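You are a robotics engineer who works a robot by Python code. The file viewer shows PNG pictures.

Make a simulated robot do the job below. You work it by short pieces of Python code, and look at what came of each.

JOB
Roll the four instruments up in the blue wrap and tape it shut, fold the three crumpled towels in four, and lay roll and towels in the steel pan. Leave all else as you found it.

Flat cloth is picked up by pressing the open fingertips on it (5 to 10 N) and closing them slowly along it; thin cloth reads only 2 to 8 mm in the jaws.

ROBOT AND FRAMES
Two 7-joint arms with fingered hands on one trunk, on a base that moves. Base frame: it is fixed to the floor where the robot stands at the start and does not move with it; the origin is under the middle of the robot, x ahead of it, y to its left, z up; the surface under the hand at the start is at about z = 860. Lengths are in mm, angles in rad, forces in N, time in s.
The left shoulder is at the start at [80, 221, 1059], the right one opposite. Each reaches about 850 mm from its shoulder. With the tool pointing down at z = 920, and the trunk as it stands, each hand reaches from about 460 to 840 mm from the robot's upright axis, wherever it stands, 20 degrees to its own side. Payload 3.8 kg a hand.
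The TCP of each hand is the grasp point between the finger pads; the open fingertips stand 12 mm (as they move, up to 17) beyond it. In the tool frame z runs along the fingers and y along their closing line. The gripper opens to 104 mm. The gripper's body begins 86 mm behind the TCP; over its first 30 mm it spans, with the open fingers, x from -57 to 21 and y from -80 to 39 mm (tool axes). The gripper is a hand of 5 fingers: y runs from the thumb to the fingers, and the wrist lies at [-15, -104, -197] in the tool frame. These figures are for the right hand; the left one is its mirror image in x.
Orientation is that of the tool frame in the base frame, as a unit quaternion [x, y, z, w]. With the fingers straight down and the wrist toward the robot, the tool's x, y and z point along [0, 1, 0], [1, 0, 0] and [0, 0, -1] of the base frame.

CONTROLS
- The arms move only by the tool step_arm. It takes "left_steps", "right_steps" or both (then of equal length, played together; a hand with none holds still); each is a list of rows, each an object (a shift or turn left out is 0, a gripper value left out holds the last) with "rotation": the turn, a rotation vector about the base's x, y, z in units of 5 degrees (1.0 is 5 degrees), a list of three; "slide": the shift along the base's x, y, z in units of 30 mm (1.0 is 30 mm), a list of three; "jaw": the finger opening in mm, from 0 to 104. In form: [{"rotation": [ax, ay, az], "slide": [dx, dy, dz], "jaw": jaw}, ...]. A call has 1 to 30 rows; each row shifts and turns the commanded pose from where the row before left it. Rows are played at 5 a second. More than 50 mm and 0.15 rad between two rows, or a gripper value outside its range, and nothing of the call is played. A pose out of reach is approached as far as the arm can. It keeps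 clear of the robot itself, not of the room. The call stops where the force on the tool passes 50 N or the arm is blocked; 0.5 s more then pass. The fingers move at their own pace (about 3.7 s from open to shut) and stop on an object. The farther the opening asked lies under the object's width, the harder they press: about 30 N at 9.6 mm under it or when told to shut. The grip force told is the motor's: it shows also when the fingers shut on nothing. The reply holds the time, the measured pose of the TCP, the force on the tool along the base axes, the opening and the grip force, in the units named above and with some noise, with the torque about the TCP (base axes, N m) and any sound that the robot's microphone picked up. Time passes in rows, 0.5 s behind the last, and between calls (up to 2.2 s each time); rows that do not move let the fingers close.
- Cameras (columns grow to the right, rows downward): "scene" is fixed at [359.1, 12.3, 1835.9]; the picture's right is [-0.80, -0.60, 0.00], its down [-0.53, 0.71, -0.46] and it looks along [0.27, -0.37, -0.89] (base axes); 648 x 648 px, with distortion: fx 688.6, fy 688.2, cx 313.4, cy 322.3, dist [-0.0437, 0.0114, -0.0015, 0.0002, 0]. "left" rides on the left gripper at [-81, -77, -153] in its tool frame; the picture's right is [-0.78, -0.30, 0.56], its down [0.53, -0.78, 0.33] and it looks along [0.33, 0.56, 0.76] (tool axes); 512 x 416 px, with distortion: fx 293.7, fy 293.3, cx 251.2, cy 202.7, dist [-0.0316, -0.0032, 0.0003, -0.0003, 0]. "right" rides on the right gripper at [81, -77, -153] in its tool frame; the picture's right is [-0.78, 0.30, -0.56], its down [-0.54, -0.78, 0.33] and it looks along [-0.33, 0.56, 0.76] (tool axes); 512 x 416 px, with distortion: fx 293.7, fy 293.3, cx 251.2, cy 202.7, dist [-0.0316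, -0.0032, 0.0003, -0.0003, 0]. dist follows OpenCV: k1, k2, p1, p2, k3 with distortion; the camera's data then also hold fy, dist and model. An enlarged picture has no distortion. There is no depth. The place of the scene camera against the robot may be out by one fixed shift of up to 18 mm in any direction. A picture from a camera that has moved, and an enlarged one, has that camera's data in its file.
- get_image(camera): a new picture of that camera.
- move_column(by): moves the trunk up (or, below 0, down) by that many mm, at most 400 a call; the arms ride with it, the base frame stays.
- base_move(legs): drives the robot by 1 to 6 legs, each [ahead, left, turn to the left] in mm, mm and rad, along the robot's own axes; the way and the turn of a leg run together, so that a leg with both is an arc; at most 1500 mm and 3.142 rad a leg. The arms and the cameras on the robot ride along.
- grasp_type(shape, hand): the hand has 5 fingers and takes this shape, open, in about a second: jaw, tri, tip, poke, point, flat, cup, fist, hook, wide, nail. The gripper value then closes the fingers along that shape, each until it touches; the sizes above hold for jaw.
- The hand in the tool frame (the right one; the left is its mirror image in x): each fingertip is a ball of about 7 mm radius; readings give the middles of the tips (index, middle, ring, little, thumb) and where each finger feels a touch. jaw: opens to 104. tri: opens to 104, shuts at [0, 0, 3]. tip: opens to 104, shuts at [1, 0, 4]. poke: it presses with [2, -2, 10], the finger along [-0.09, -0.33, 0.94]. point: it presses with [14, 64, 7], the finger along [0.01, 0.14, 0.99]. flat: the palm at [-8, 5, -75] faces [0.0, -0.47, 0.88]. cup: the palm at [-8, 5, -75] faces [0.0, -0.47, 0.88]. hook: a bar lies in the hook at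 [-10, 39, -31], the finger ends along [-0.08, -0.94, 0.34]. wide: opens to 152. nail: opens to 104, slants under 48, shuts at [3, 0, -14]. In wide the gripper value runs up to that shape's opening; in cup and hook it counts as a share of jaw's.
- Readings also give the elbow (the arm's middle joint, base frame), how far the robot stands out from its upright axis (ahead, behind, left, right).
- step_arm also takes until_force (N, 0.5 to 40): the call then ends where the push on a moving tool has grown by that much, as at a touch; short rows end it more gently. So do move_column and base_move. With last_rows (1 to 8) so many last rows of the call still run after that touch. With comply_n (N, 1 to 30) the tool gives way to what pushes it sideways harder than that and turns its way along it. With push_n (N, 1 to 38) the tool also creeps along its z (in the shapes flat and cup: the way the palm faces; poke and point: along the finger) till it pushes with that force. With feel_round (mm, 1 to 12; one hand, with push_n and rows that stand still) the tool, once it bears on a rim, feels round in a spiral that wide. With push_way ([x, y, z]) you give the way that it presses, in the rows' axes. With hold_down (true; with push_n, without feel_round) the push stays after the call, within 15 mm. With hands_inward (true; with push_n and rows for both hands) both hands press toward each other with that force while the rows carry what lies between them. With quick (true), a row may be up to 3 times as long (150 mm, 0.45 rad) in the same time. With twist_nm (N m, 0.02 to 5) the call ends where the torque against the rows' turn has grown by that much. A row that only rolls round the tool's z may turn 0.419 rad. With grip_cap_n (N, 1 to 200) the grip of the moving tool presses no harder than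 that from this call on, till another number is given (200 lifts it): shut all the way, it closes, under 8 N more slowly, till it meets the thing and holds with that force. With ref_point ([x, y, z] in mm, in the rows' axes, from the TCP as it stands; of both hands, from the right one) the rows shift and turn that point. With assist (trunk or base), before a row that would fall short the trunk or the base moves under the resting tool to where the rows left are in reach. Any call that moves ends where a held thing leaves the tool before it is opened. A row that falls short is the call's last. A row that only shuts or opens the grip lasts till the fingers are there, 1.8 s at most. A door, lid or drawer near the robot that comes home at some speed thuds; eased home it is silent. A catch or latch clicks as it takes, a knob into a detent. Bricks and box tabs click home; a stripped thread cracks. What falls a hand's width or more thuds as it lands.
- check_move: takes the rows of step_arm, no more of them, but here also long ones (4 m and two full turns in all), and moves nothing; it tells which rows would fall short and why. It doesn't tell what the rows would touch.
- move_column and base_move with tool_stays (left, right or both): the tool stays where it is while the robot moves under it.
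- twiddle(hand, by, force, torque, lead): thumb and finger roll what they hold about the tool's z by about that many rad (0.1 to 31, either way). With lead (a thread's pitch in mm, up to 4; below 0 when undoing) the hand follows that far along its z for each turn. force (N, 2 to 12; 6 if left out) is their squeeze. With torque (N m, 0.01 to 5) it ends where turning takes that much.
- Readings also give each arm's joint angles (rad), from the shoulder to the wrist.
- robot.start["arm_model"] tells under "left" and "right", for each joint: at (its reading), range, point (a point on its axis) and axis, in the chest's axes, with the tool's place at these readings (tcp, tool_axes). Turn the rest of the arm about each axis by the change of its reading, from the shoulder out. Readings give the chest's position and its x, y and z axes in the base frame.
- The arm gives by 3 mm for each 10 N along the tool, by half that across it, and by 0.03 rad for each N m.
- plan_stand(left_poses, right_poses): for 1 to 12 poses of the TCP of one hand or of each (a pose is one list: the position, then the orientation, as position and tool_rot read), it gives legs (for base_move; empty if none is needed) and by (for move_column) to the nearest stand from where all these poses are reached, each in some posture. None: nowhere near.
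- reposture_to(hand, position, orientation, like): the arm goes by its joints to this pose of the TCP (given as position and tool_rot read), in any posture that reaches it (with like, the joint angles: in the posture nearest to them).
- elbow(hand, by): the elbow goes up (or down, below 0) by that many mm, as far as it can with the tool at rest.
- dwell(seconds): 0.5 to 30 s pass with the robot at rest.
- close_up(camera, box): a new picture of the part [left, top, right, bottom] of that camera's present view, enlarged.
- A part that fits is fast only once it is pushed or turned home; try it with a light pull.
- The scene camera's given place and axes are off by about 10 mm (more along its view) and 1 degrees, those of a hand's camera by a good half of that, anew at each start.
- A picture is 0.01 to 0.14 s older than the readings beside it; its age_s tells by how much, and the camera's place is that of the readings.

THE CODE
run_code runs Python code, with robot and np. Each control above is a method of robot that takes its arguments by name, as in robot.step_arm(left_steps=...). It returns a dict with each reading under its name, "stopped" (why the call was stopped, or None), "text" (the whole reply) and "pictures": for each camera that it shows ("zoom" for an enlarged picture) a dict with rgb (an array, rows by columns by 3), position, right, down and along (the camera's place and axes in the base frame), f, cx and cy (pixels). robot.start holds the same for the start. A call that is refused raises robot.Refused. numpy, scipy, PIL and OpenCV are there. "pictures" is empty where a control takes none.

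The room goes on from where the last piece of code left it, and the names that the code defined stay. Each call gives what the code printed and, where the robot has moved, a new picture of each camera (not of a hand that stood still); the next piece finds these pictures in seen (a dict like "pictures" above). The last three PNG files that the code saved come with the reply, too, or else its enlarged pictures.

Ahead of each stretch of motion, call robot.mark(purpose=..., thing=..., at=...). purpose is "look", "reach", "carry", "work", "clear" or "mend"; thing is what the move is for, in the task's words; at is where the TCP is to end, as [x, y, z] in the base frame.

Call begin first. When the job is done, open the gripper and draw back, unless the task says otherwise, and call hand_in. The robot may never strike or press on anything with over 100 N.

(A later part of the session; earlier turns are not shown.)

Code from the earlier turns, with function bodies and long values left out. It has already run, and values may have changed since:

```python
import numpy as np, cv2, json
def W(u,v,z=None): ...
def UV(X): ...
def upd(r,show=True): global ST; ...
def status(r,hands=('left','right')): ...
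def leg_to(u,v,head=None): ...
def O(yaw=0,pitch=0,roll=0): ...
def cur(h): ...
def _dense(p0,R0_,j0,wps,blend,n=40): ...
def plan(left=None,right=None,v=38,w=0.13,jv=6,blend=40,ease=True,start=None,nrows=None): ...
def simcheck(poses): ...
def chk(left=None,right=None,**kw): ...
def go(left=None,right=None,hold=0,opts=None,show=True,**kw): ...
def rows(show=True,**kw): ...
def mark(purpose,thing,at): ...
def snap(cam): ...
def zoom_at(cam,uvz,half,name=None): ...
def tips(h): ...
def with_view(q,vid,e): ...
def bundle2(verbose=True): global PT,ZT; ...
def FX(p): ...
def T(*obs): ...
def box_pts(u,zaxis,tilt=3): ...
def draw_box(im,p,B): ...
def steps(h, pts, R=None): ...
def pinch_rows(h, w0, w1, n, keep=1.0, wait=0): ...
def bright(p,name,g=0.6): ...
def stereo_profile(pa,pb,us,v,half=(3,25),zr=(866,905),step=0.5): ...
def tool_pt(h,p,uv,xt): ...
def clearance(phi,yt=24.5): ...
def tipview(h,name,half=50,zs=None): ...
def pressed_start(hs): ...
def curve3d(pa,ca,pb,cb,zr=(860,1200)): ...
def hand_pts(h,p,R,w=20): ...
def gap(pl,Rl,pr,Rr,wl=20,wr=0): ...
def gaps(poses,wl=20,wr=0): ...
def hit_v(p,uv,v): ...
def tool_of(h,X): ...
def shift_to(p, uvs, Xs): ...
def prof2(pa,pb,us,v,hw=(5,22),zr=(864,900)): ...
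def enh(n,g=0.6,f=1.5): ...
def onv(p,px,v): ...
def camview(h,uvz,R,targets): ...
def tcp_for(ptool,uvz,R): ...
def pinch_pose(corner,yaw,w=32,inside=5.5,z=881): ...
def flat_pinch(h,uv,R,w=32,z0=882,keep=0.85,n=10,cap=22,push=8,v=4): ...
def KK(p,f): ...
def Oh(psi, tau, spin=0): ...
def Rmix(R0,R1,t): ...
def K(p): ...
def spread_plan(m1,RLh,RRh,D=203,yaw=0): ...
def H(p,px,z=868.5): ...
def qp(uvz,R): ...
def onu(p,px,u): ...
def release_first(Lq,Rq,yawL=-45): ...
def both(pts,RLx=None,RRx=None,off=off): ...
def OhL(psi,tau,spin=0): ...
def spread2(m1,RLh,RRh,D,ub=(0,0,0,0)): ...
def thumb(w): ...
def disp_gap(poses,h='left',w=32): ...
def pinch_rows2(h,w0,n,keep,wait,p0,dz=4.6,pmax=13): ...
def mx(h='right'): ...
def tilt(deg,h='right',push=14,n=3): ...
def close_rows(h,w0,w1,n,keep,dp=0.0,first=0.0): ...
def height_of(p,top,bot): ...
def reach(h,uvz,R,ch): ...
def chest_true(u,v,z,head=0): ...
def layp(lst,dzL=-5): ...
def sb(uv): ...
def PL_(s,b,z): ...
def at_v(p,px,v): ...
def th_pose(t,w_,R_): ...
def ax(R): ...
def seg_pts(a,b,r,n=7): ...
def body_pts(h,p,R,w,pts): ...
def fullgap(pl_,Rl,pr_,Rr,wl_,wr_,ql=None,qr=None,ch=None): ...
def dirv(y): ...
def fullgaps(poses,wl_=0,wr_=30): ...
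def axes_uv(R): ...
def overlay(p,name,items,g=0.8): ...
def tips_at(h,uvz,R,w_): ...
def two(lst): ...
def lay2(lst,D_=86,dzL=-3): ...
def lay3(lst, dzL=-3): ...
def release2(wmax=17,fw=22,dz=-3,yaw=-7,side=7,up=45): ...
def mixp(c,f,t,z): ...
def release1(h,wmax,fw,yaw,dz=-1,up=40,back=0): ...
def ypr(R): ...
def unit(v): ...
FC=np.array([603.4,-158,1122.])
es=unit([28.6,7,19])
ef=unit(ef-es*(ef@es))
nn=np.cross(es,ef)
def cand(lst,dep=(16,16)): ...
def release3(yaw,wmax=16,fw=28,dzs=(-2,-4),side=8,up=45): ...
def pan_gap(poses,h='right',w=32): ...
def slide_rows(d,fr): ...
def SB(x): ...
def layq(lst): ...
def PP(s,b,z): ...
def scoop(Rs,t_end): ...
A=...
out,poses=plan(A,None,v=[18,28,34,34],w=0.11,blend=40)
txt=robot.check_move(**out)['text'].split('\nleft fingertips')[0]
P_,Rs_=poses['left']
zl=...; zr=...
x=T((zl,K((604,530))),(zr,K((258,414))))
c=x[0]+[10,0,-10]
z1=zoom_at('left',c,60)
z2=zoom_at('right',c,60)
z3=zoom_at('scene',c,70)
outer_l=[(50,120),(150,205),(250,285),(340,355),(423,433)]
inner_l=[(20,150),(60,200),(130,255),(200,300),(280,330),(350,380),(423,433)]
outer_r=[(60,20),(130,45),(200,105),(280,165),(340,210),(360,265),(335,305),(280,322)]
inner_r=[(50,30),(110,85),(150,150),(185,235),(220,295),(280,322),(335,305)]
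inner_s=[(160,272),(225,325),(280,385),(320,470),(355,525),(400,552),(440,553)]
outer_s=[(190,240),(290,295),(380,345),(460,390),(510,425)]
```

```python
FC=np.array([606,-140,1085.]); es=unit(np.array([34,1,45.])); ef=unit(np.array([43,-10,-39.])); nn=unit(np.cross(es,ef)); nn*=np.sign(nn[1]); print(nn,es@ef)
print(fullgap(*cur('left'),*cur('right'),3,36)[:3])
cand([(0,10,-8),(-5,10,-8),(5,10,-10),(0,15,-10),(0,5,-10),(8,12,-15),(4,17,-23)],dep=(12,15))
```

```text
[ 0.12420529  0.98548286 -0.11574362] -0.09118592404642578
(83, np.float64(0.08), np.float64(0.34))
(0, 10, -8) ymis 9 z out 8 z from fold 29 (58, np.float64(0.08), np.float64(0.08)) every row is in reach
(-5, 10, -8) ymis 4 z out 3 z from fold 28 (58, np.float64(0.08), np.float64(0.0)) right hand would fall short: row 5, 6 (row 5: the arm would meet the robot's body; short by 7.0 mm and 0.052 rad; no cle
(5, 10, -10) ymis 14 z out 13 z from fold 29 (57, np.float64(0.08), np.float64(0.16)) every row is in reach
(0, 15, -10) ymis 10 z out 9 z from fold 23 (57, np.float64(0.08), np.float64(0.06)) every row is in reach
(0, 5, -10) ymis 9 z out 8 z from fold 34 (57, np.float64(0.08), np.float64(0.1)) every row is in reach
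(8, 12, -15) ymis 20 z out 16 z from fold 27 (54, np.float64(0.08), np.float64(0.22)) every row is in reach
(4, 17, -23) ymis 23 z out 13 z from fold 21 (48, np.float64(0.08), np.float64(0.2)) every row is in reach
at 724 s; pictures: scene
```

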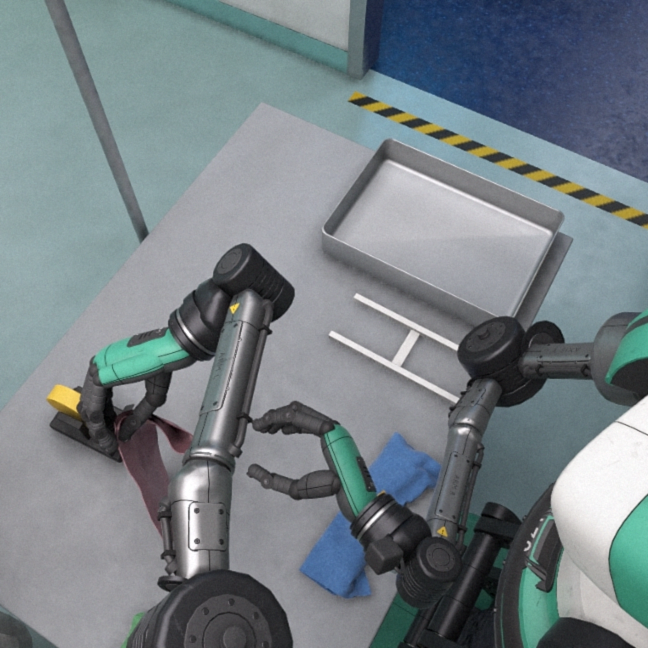

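```python
Rr=Oh(2,8,-8); x_,y_,z_=axes_uv(Rr); GP=FC+12*es+15*ef-3.0*z_; print(GP)
B=[(GP-z_*50,Rr,46),(GP,Rr,46)]
out,poses=plan(None,B,v=20,w=0.11,jv=5,blend=20)
txt=robot.check_move(**out)['text'].split('\nright fingertips')[0]; print(txt[:300])
P_,Rs_=poses['right']; g=[fullgap(*cur('left'),P_[i],Rs_[i].as_matrix(),3,46)[0] for i in range(len(P_))]; print(g)
if 'every row' in txt and min(g)>20:
    mark('reach','pink towel',GP)
    r=go(None,B,v=20,w=0.11,jv=5,blend=20)
    z1=zoom_at('left',GP,60); z2=zoom_at('right',GP,60); z3=zoom_at('scene',GP,70)
    bright(z1,'l.png',0.7); bright(z2,'r.png',0.7); bright(z3,'s.png',0.8)
```

```text
[ 621.21338318 -142.43734778 1085.05946498]
every row is in reach
[82, 80, 76, 72, 68, 61, 59, 59]
t 725.6 stopped: None
  right uvz [ 621.7 -142.3 1085.2] ypr [-86.9   8.1  82.2] F [-0.7, 0.0, -1.2] w 45.2 gf 0.1 q [ 0.75 -0.21 -1.27  1.45 -1.04 -1.99  2.68]
  extra {"right joints allow a turn about the tool's z of": [0.175, -6.109]}
at 726 s; pictures: scene, right, l.png, r.png, s.png
```

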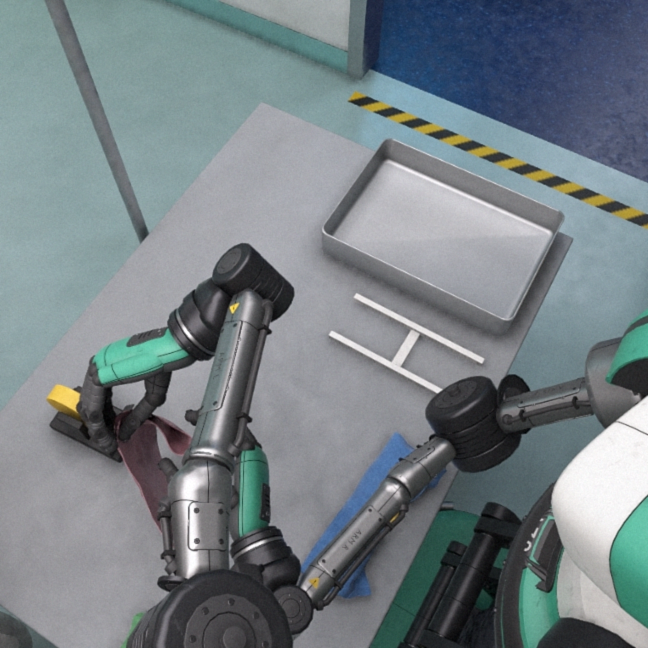

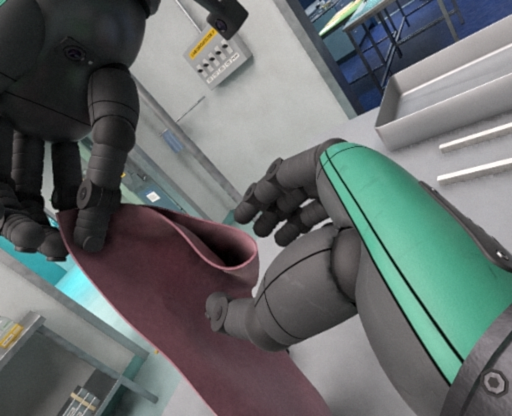

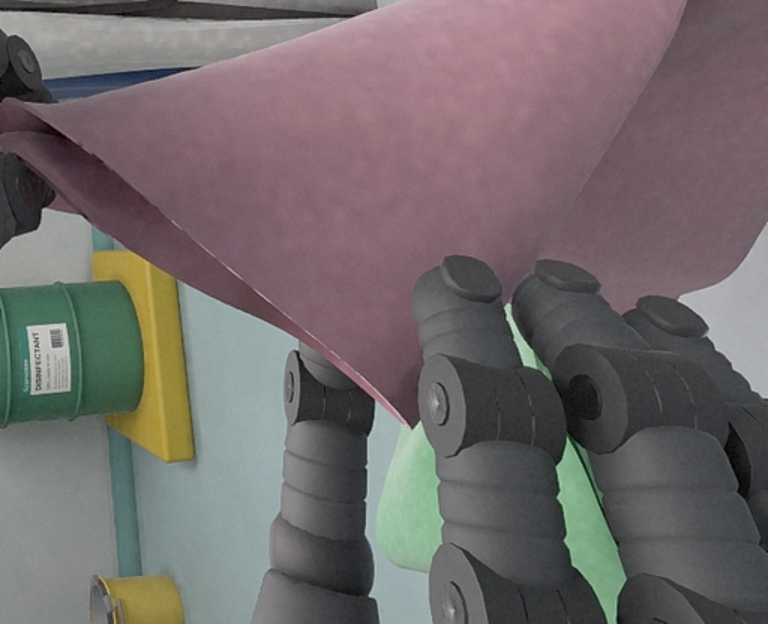

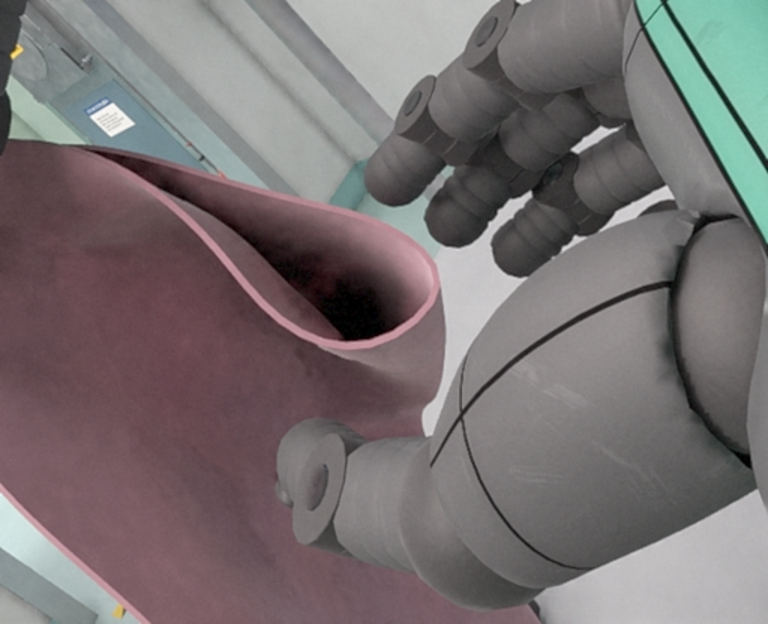

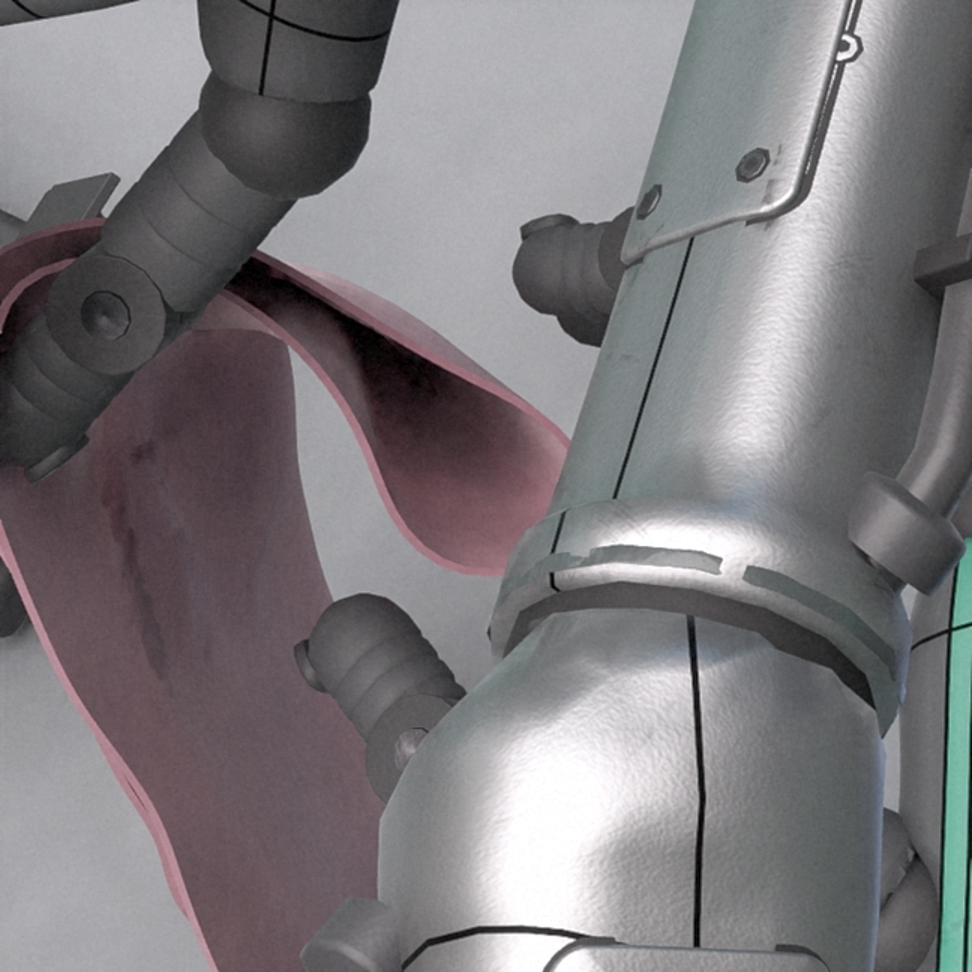

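```python
G2=GP+z_*2.5+y_*(-1)
pts=[(GP+(G2-GP)*min(1,(i+1)/3),w_,Rr) for i,w_ in enumerate([40,34.5,29,23.5,18,12.5,7,0])]+[(G2,None,Rr)]*3
r=rows(right_steps=steps('right',pts))
z1=zoom_at('left',GP,60); z2=zoom_at('right',GP,60); z3=zoom_at('scene',GP,70)
bright(z1,'l.png',0.7); bright(z2,'r.png',0.7); bright(z3,'s.png',0.8)
print(UV(cur('left')[0])-UV(cur('right')[0]), np.linalg.norm(cur('left')[0]-cur('right')[0]))
```

```text
t 729.0 stopped: None
  right uvz [ 623.4 -141.5 1083.9] ypr [-86.8   7.7  81.9] F [-0.7, -0.1, -1.0] w 5.1 gf 21.9 q [ 0.77 -0.21 -1.28  1.45 -1.01 -2.    2.7 ]
  extra {'left_mean force': [-0.25, 0.41, -0.44], 'right_mean force': [-0.75, -0.05, -1.24], "right joints allow a turn about the tool's z of": [0.349, -6.109]}
[36.85870106 31.53721859 67.8       ] 83.3666600026653
at 729 s; pictures: scene, right, l.png, r.png, s.png
```

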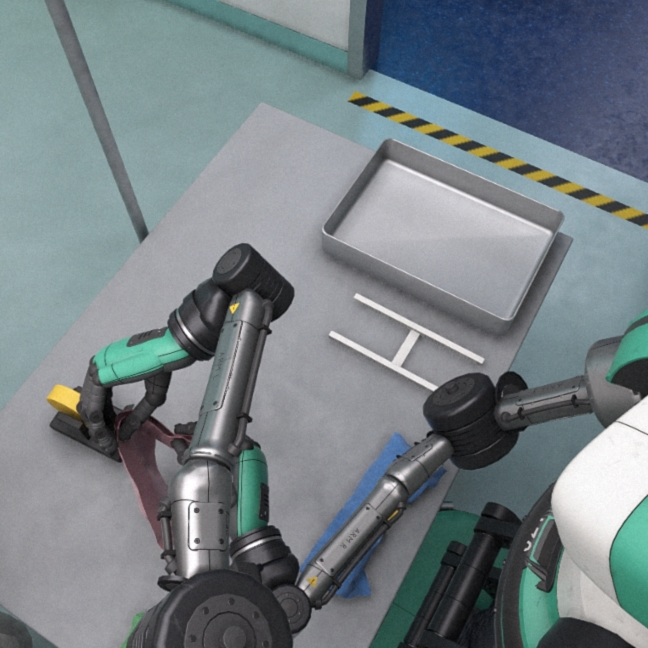

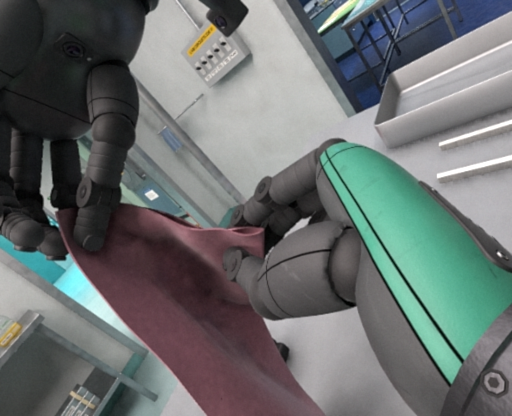

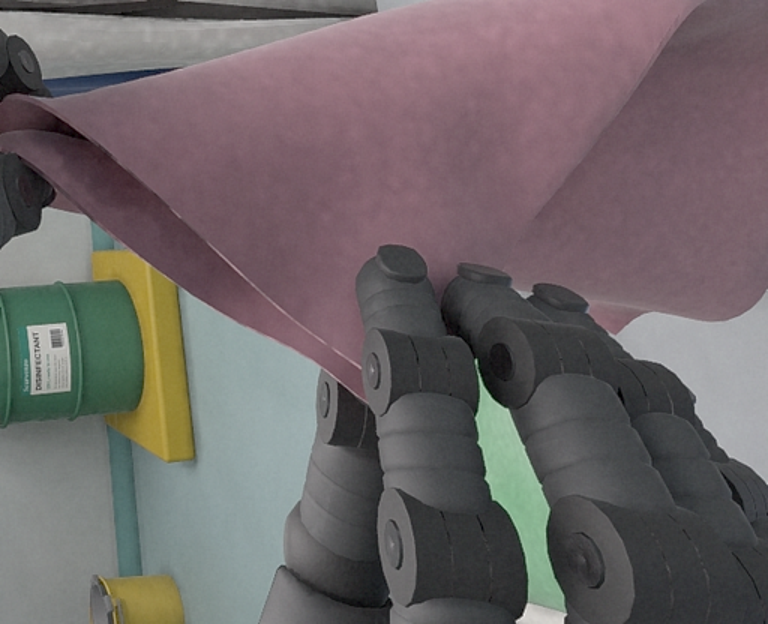

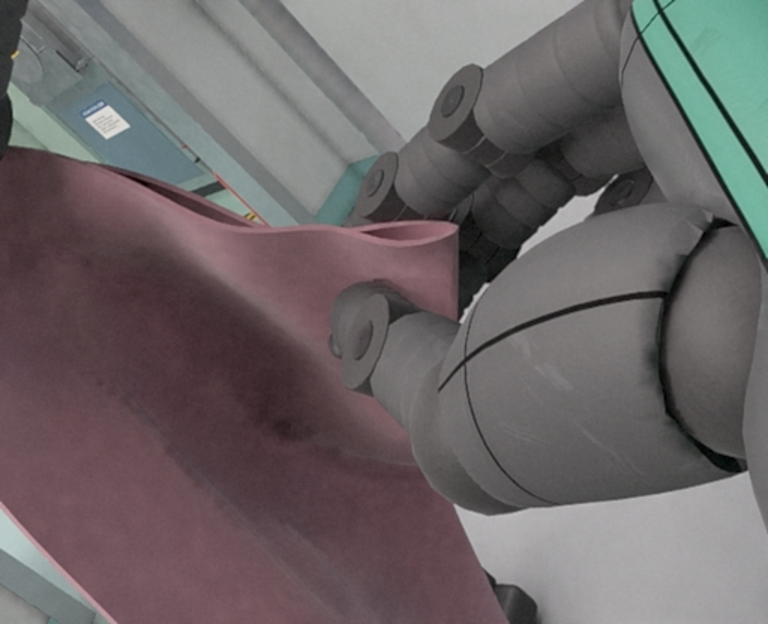

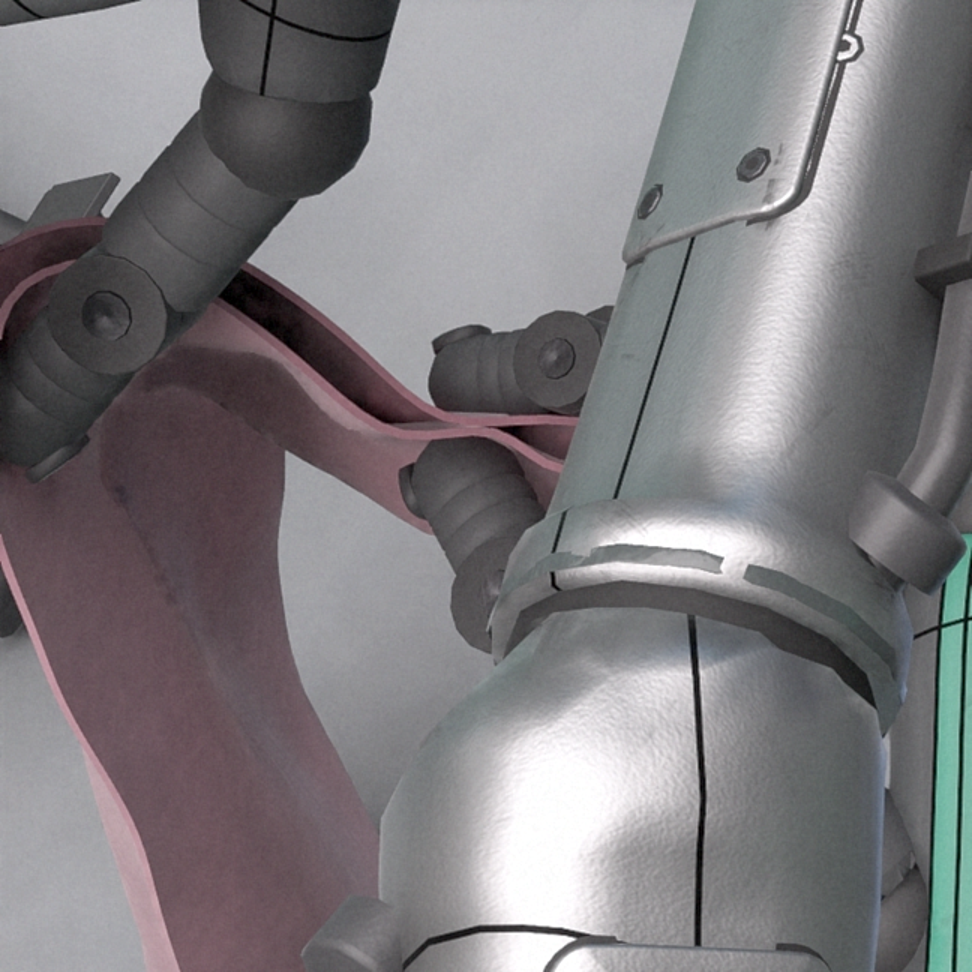

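```python
RL2,RR2=O(-24,4,-8),O(12,6,34); RL3,RR3=O(-24,-4,-10),O(16,-3,25)
def chkboth(A,B,**kw):
    out,poses=plan(A,B,**kw)
    txt=robot.check_move(**out)['text']; txt=txt.split('\nleft fingertips')[0]
    print(len(out['left_steps']),txt[:500]); print(fullgaps(poses,4,4)); print(np.linalg.norm(poses['left'][0]-poses['right'][0],axis=1).round())
    return out,poses,'every row' in txt
lst=[((636,-112,1142),(33,50,57),O(2,6,24),Oh(14,10,-10)),((624,-60,1152),(22,63,47),O(-20,2,2),Oh(50,16,2)),((618,20,1156),(9,76,27),O(-30,2,-6),Rmix(Oh(72,30,12),RR2,.35)),((655,93,1140),(0,83,0),RL2,RR2)]
A,B=two(lst)
out,poses,ok=chkboth(A,B,v=28,w=0.11,blend=30)
```

```text
23 every row is in reach
([52, 52, 53, 54, 56, 57, 57, 58, 57, 56, 46, 48, 51, 51, 50, 49, 49, 48, 47, 46, 46, 46, 46, 46], [0.08, 0.08])
[83. 83. 83. 82. 82. 82. 82. 82. 82. 81. 81. 80. 80. 80. 80. 80. 81. 81. 81. 81. 81. 81. 82. 83.]
at 731 s; pictures: scene
```

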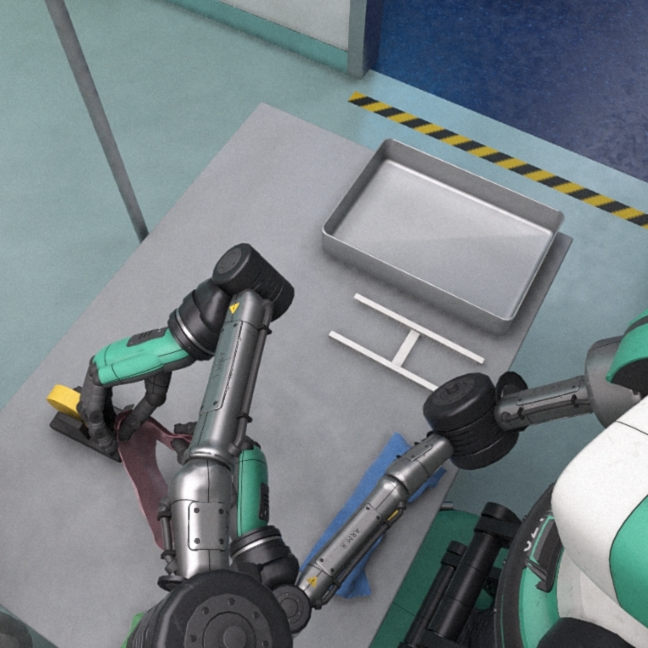

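```python
mark('carry','pink towel',A[-1][0])
r=rows(left_steps=out['left_steps']+[{},{}],right_steps=out['right_steps']+[{},{}])
pl=snap('left'); pr=snap('right'); zs=zoom_at('scene',(600,50,950),170)
bright(zs,'s.png',0.9); bright(pl,'l.png',0.8); bright(pr,'r.png',0.8)
```

```text
t 737.2 stopped: None
  left uvz [ 654.8  134.6 1140. ] ypr [-24.    3.7  -7.6] F [0.1, 0.1, -0.4] w 3.5 gf 22.4 q [ 1.88  1.36 -1.6   1.6   1.88 -1.1  -0.17]
  right uvz [ 654.9   51.5 1140.3] ypr [11.9  6.4 33.9] F [-0.7, -0.9, -0.6] w 3.9 gf 22.6 q [ 1.5  -0.11 -1.25  1.23  0.86 -1.01  1.34]
  extra {'left_mean force': [0.09, 0.36, -0.43], 'right_mean force': [-0.67, -0.69, -0.7], "left joints allow a turn about the tool's z of": [1.396, -2.967], "right joints allow a turn about the tool's z of": [0.698, -1.396]}
at 737 s; pictures: scene, right, left, s.png, l.png, r.png
```

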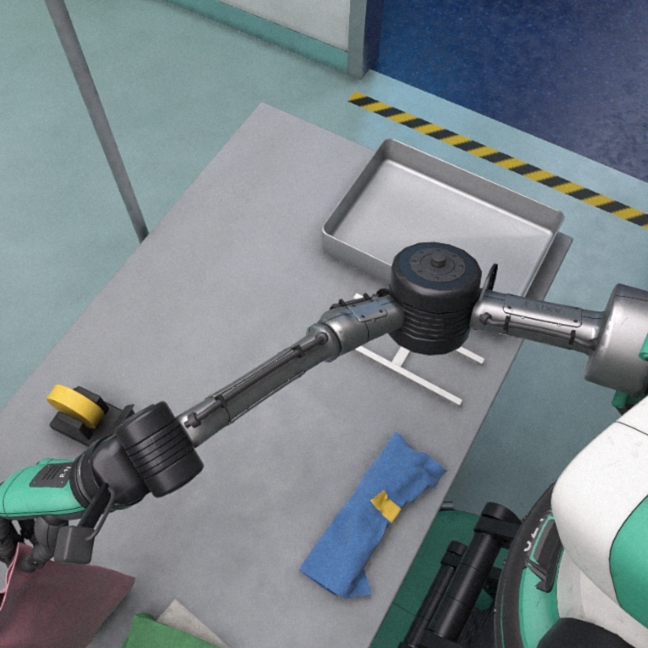

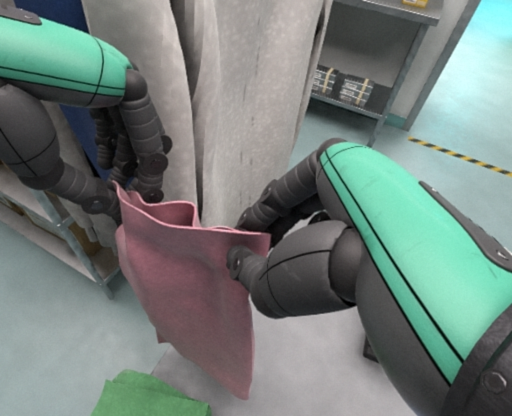

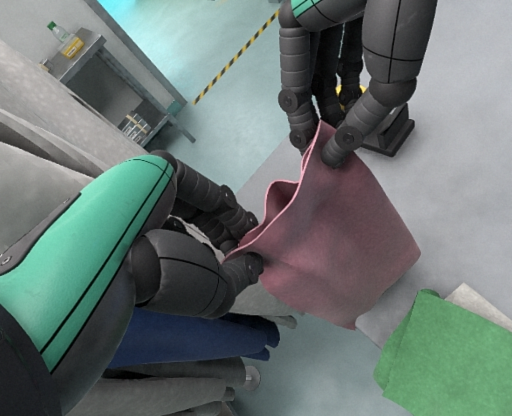

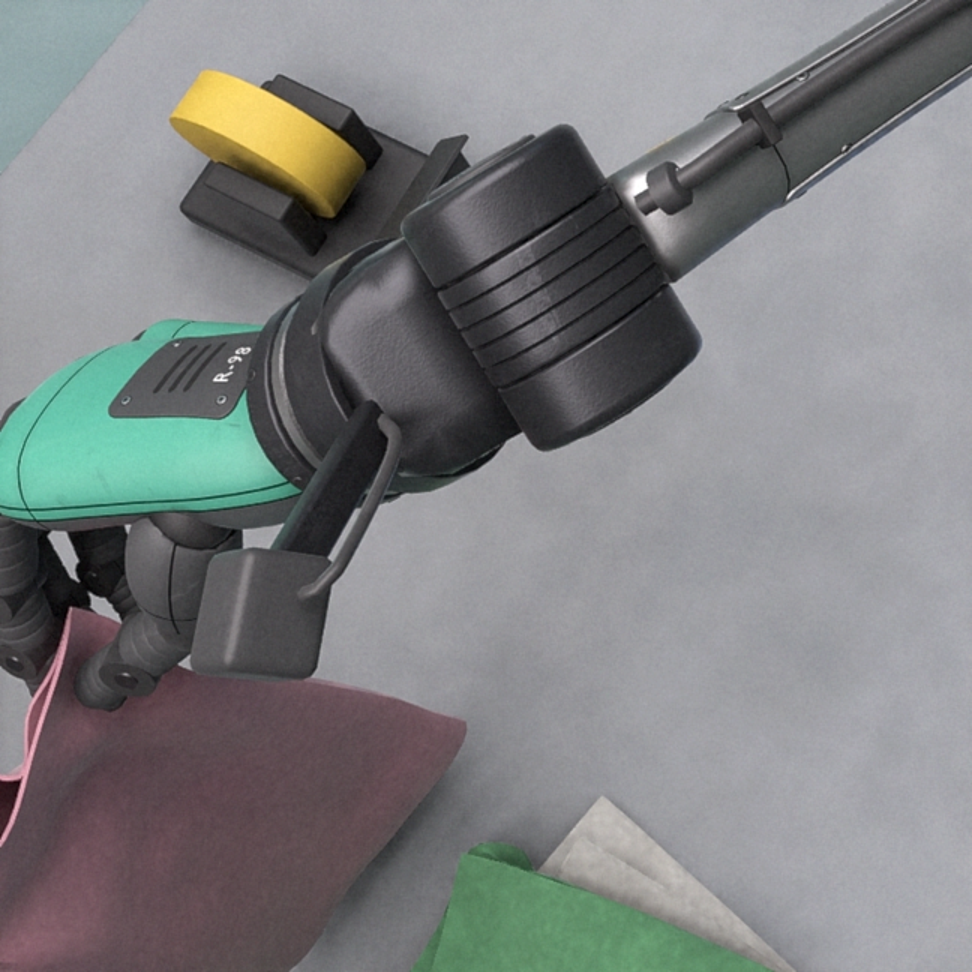

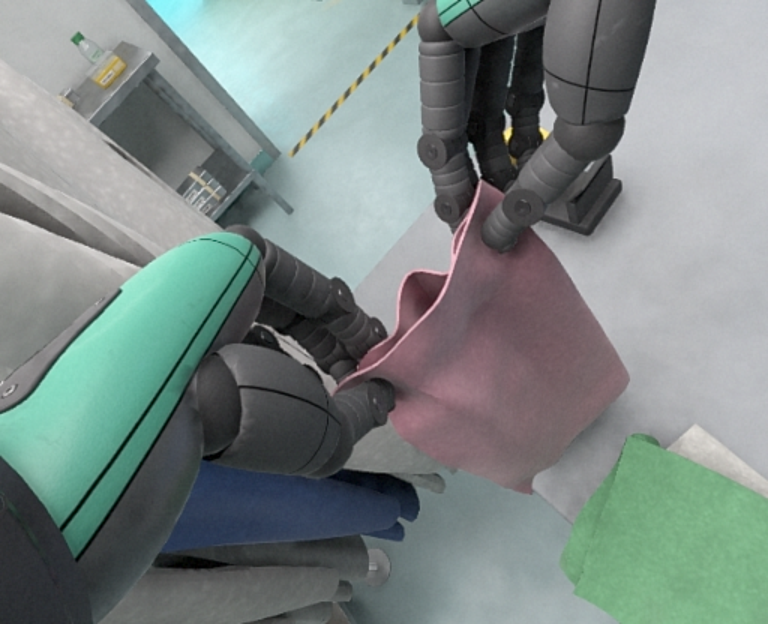

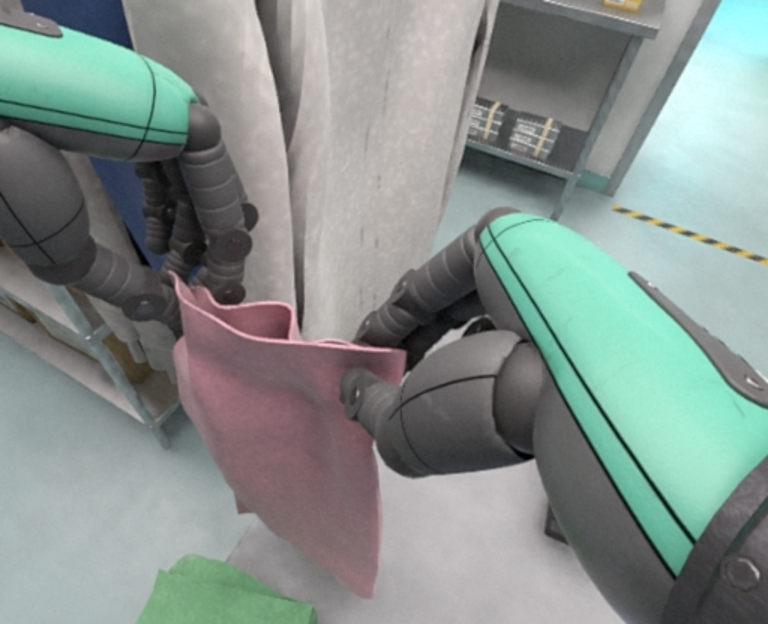

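```python
print('BR',T((pl,K((629,378))),(pr,K((372,598))),(zs,K((466,725)))))
print('BL',T((pl,K((532,493))),(pr,K((238,512)))))
print('TR',T((pl,K((481,180))),(pr,K((405,352))),(zs,K((71,607)))))
print('TL',T((pl,K((336,387))),(pr,K((170,272)))))
print('green FR',T((pl,K((628,447))),(zs,K((461,856))),(pr,K((313,607)))))
print('green FL',T((pl,K((560,560))),(pr,K((192,555)))),T((pl,K((575,590))),(pr,K((160,571)))))
z1=zoom_at('left',(655,90,900),90); z2=zoom_at('right',(655,90,900),90)
bright(z1,'l.png',0.8); bright(z2,'r.png',0.8)
```

```text
BR (array([629.6,   9.2, 897.5]), array([3.8, 3.7, 2.1]))
BL (array([623.7, 132.2, 924.1]), array([4., 4.]))
TR (array([ 672. ,   37.1, 1157.2]), array([1.8, 3.7, 2.8]))
TL (array([ 650.6,  141.6, 1163.5]), array([2.9, 2.9]))
green FR (array([604.8,  49.7, 870.7]), array([3.5, 4.6, 4.4]))
green FL (array([584.7, 157.7, 877.7]), array([5.3, 5.3])) (array([563.4, 163. , 899.6]), array([5.3, 5.3]))
at 737 s; pictures: l.png, r.png
```

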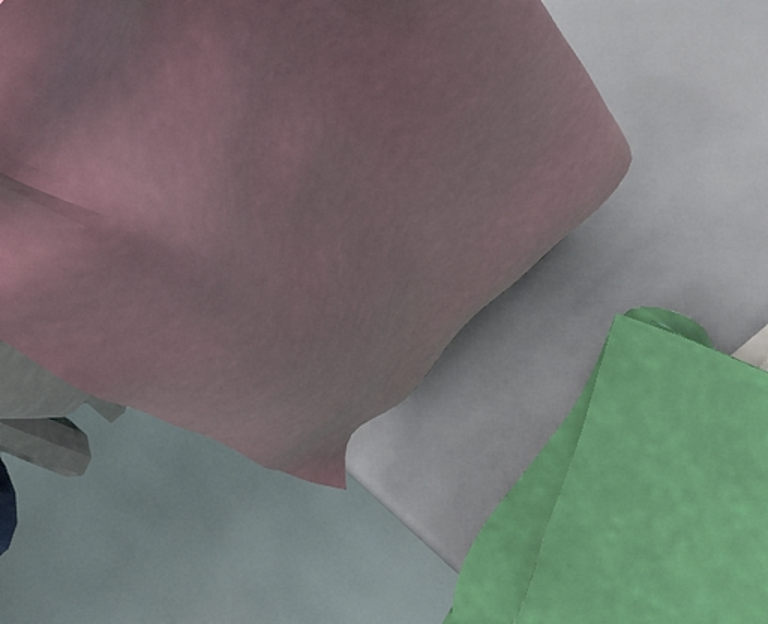

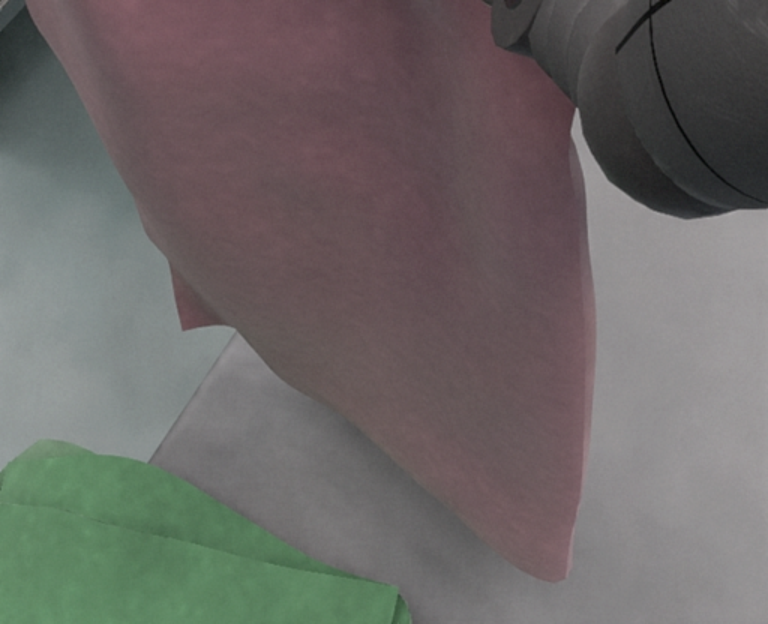

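```python
A,B=lay3([(674,100,1124,0,0,86),(676,100,1098,0,0,87),(652,99,1076,0,0,87),(600,98,1066,0,0,87),(530,96,1068,0,0,87),(488,95,1072,0,0,87)],dzL=-3)
out,poses,ok=chkboth(A,B,v=17,w=0.1,blend=20)
if ok:
    mark('work','pink towel',A[-1][0])
    r=rows(**out)
    pl=snap('left'); pr=snap('right'); zs=zoom_at('scene',(580,50,900),150)
    bright(zs,'s.png',0.9); bright(pl,'l.png',0.8); bright(pr,'r.png',0.8)
```

```text
16 every row is in reach
([46, 47, 49, 49, 50, 50, 50, 50, 50, 50, 50, 50, 50, 50, 50, 50, 50], [0.31, 0.27])
[83. 84. 86. 87. 87. 87. 87. 87. 87. 87. 87. 87. 87. 87. 87. 87. 87.]
t 741.2 stopped: None
  left uvz [ 488.2  137.9 1068.3] ypr [-24.    3.9  -8. ] F [0.1, 0.3, -0.7] w 3.5 gf 22.1 q [ 1.82  1.97 -1.65  2.2   1.84 -1.01 -0.21]
  right uvz [ 488.1   51.6 1072.2] ypr [12.3  5.6 33.9] F [-0.6, -0.8, -0.8] w 3.9 gf 21.7 q [ 1.55 -0.01 -1.57  1.81  0.65 -1.15  1.96]
  extra {"left joints allow a turn about the tool's z of": [2.967, -1.92], "right joints allow a turn about the tool's z of": [1.396, -2.967]}
at 741 s; pictures: scene, right, left, s.png, l.png, r.png
```

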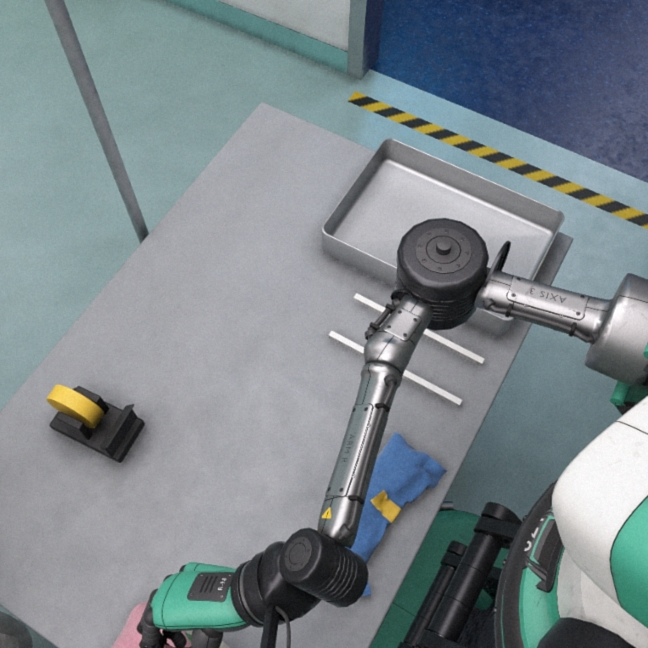

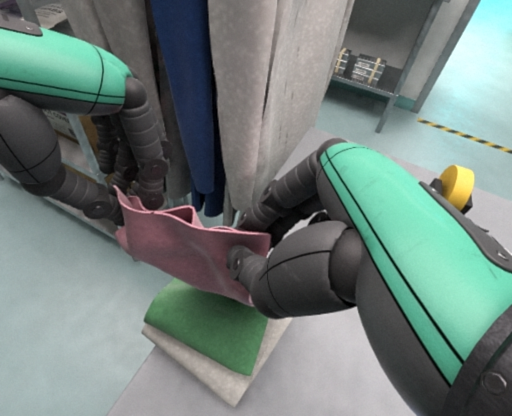

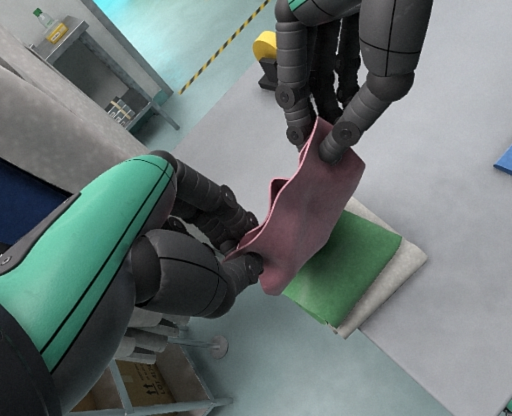

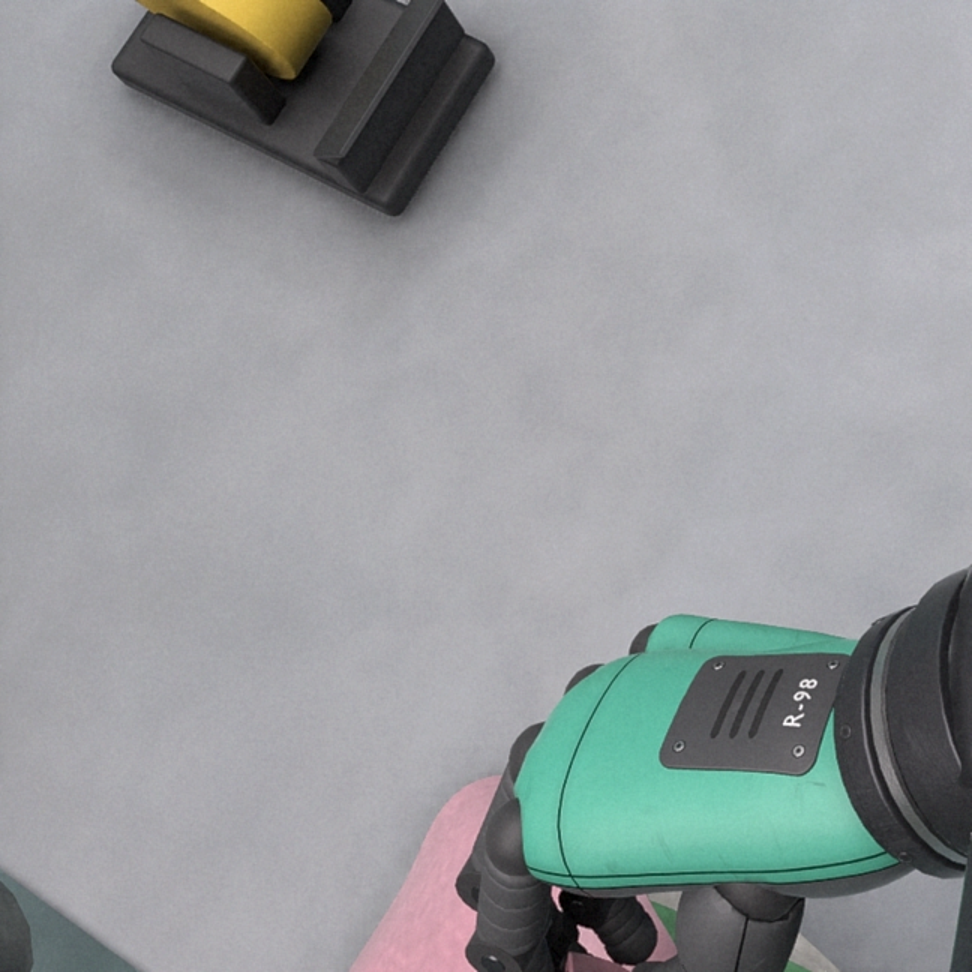

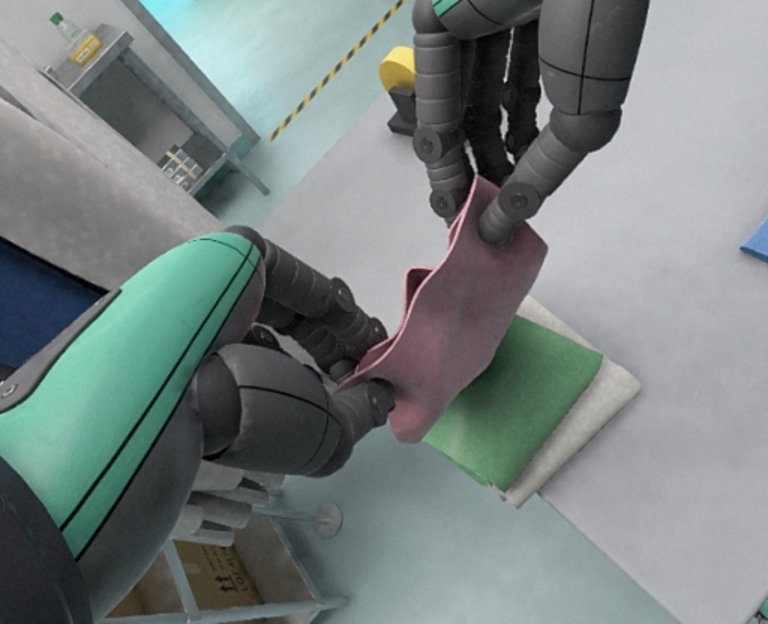

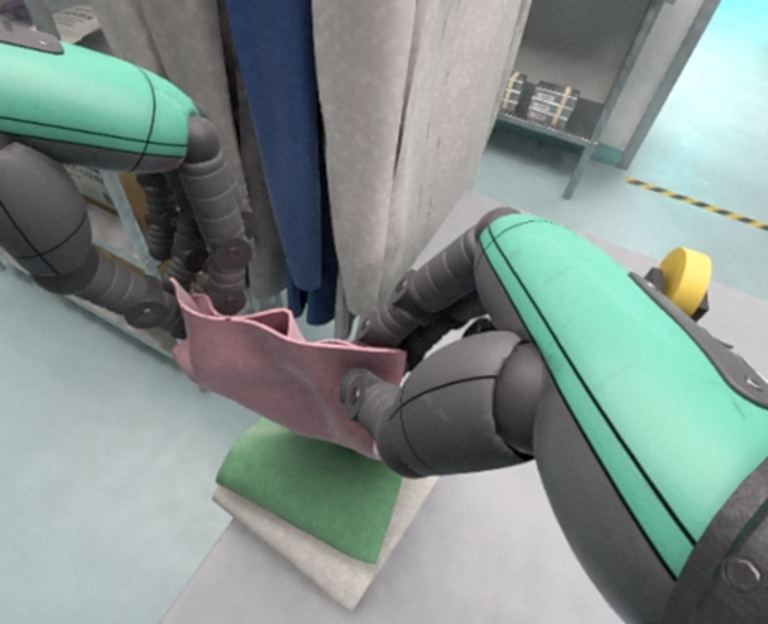

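```python
for p in [(500,775),(470,782),(440,810),(400,885),(352,968)]: print(H(zs,K(p),872))
print('green NR',T((pl,K((602,355))),(pr,K((376,562)))))
print('green NL',T((pl,K((503,490))),(pr,K((217,480)))))
print('white NR',T((pl,K((641,388))),(pr,K((352,609)))))
print('white NL',T((pl,K((518,507))),(pr,K((214,498)))))
```

```text
[604.3  22.6]
[611.5  29.4]
[614.7  41.3]
[611.7  66. ]
[609.6  93.2]
green NR (array([476.2,  19.7, 877.2]), array([4.8, 4.8]))
green NL (array([458.4, 142.6, 907.8]), array([5.7, 5.7]))
white NR (array([445.1,  19.9, 857.8]), array([4.6, 4.6]))
white NL (array([450.7, 146.2, 880.2]), array([5.3, 5.3]))
at 741 s; pictures: none, as the robot has not moved
```

```python
A,B=lay3([(472,95,1072,0,0,87),(452,95,1056,0,0,87),(443,95,1032,0,0,87),(445,95,1010,0,0,87),(478,95,994,0.4,0,87),(512,95,972,0.8,0,87)],dzL=0)
out,poses,ok=chkboth(A,B,v=15,w=0.1,blend=16)
if ok:
    mark('work','pink towel',A[-1][0])
    r=rows(**out)
    pl=snap('left'); pr=snap('right'); zs=zoom_at('scene',(580,50,900),150)
    bright(zs,'s.png',0.9); bright(pl,'l.png',0.8); bright(pr,'r.png',0.8)
```

```text
12 every row is in reach
([49, 50, 50, 50, 50, 50, 50, 50, 50, 44, 40, 35, 32], [0.2, 0.32])
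[86. 87. 87. 87. 87. 87. 87. 87. 87. 87. 87. 87. 87.]
t 744.1 stopped: None
  left uvz [511.9 138.5 972.4] ypr [-24.   -2.3  -9.9] F [0.1, 0.1, 0.0] w 3.5 gf 22.4 q [ 1.74  1.79 -1.87  2.05  1.76 -0.85 -0.22]
  right uvz [511.6  51.4 972.5] ypr [15.1 -1.  27. ] F [-0.1, -0.5, -0.3] w 3.9 gf 22.6 q [ 1.37 -0.06 -1.61  1.58  0.68 -1.08  1.72]
  extra {"left joints allow a turn about the tool's z of": [2.967, -2.793], "right joints allow a turn about the tool's z of": [0.873, -0.873]}
at 744 s; pictures: scene, right, left, s.png, l.png, r.png
```

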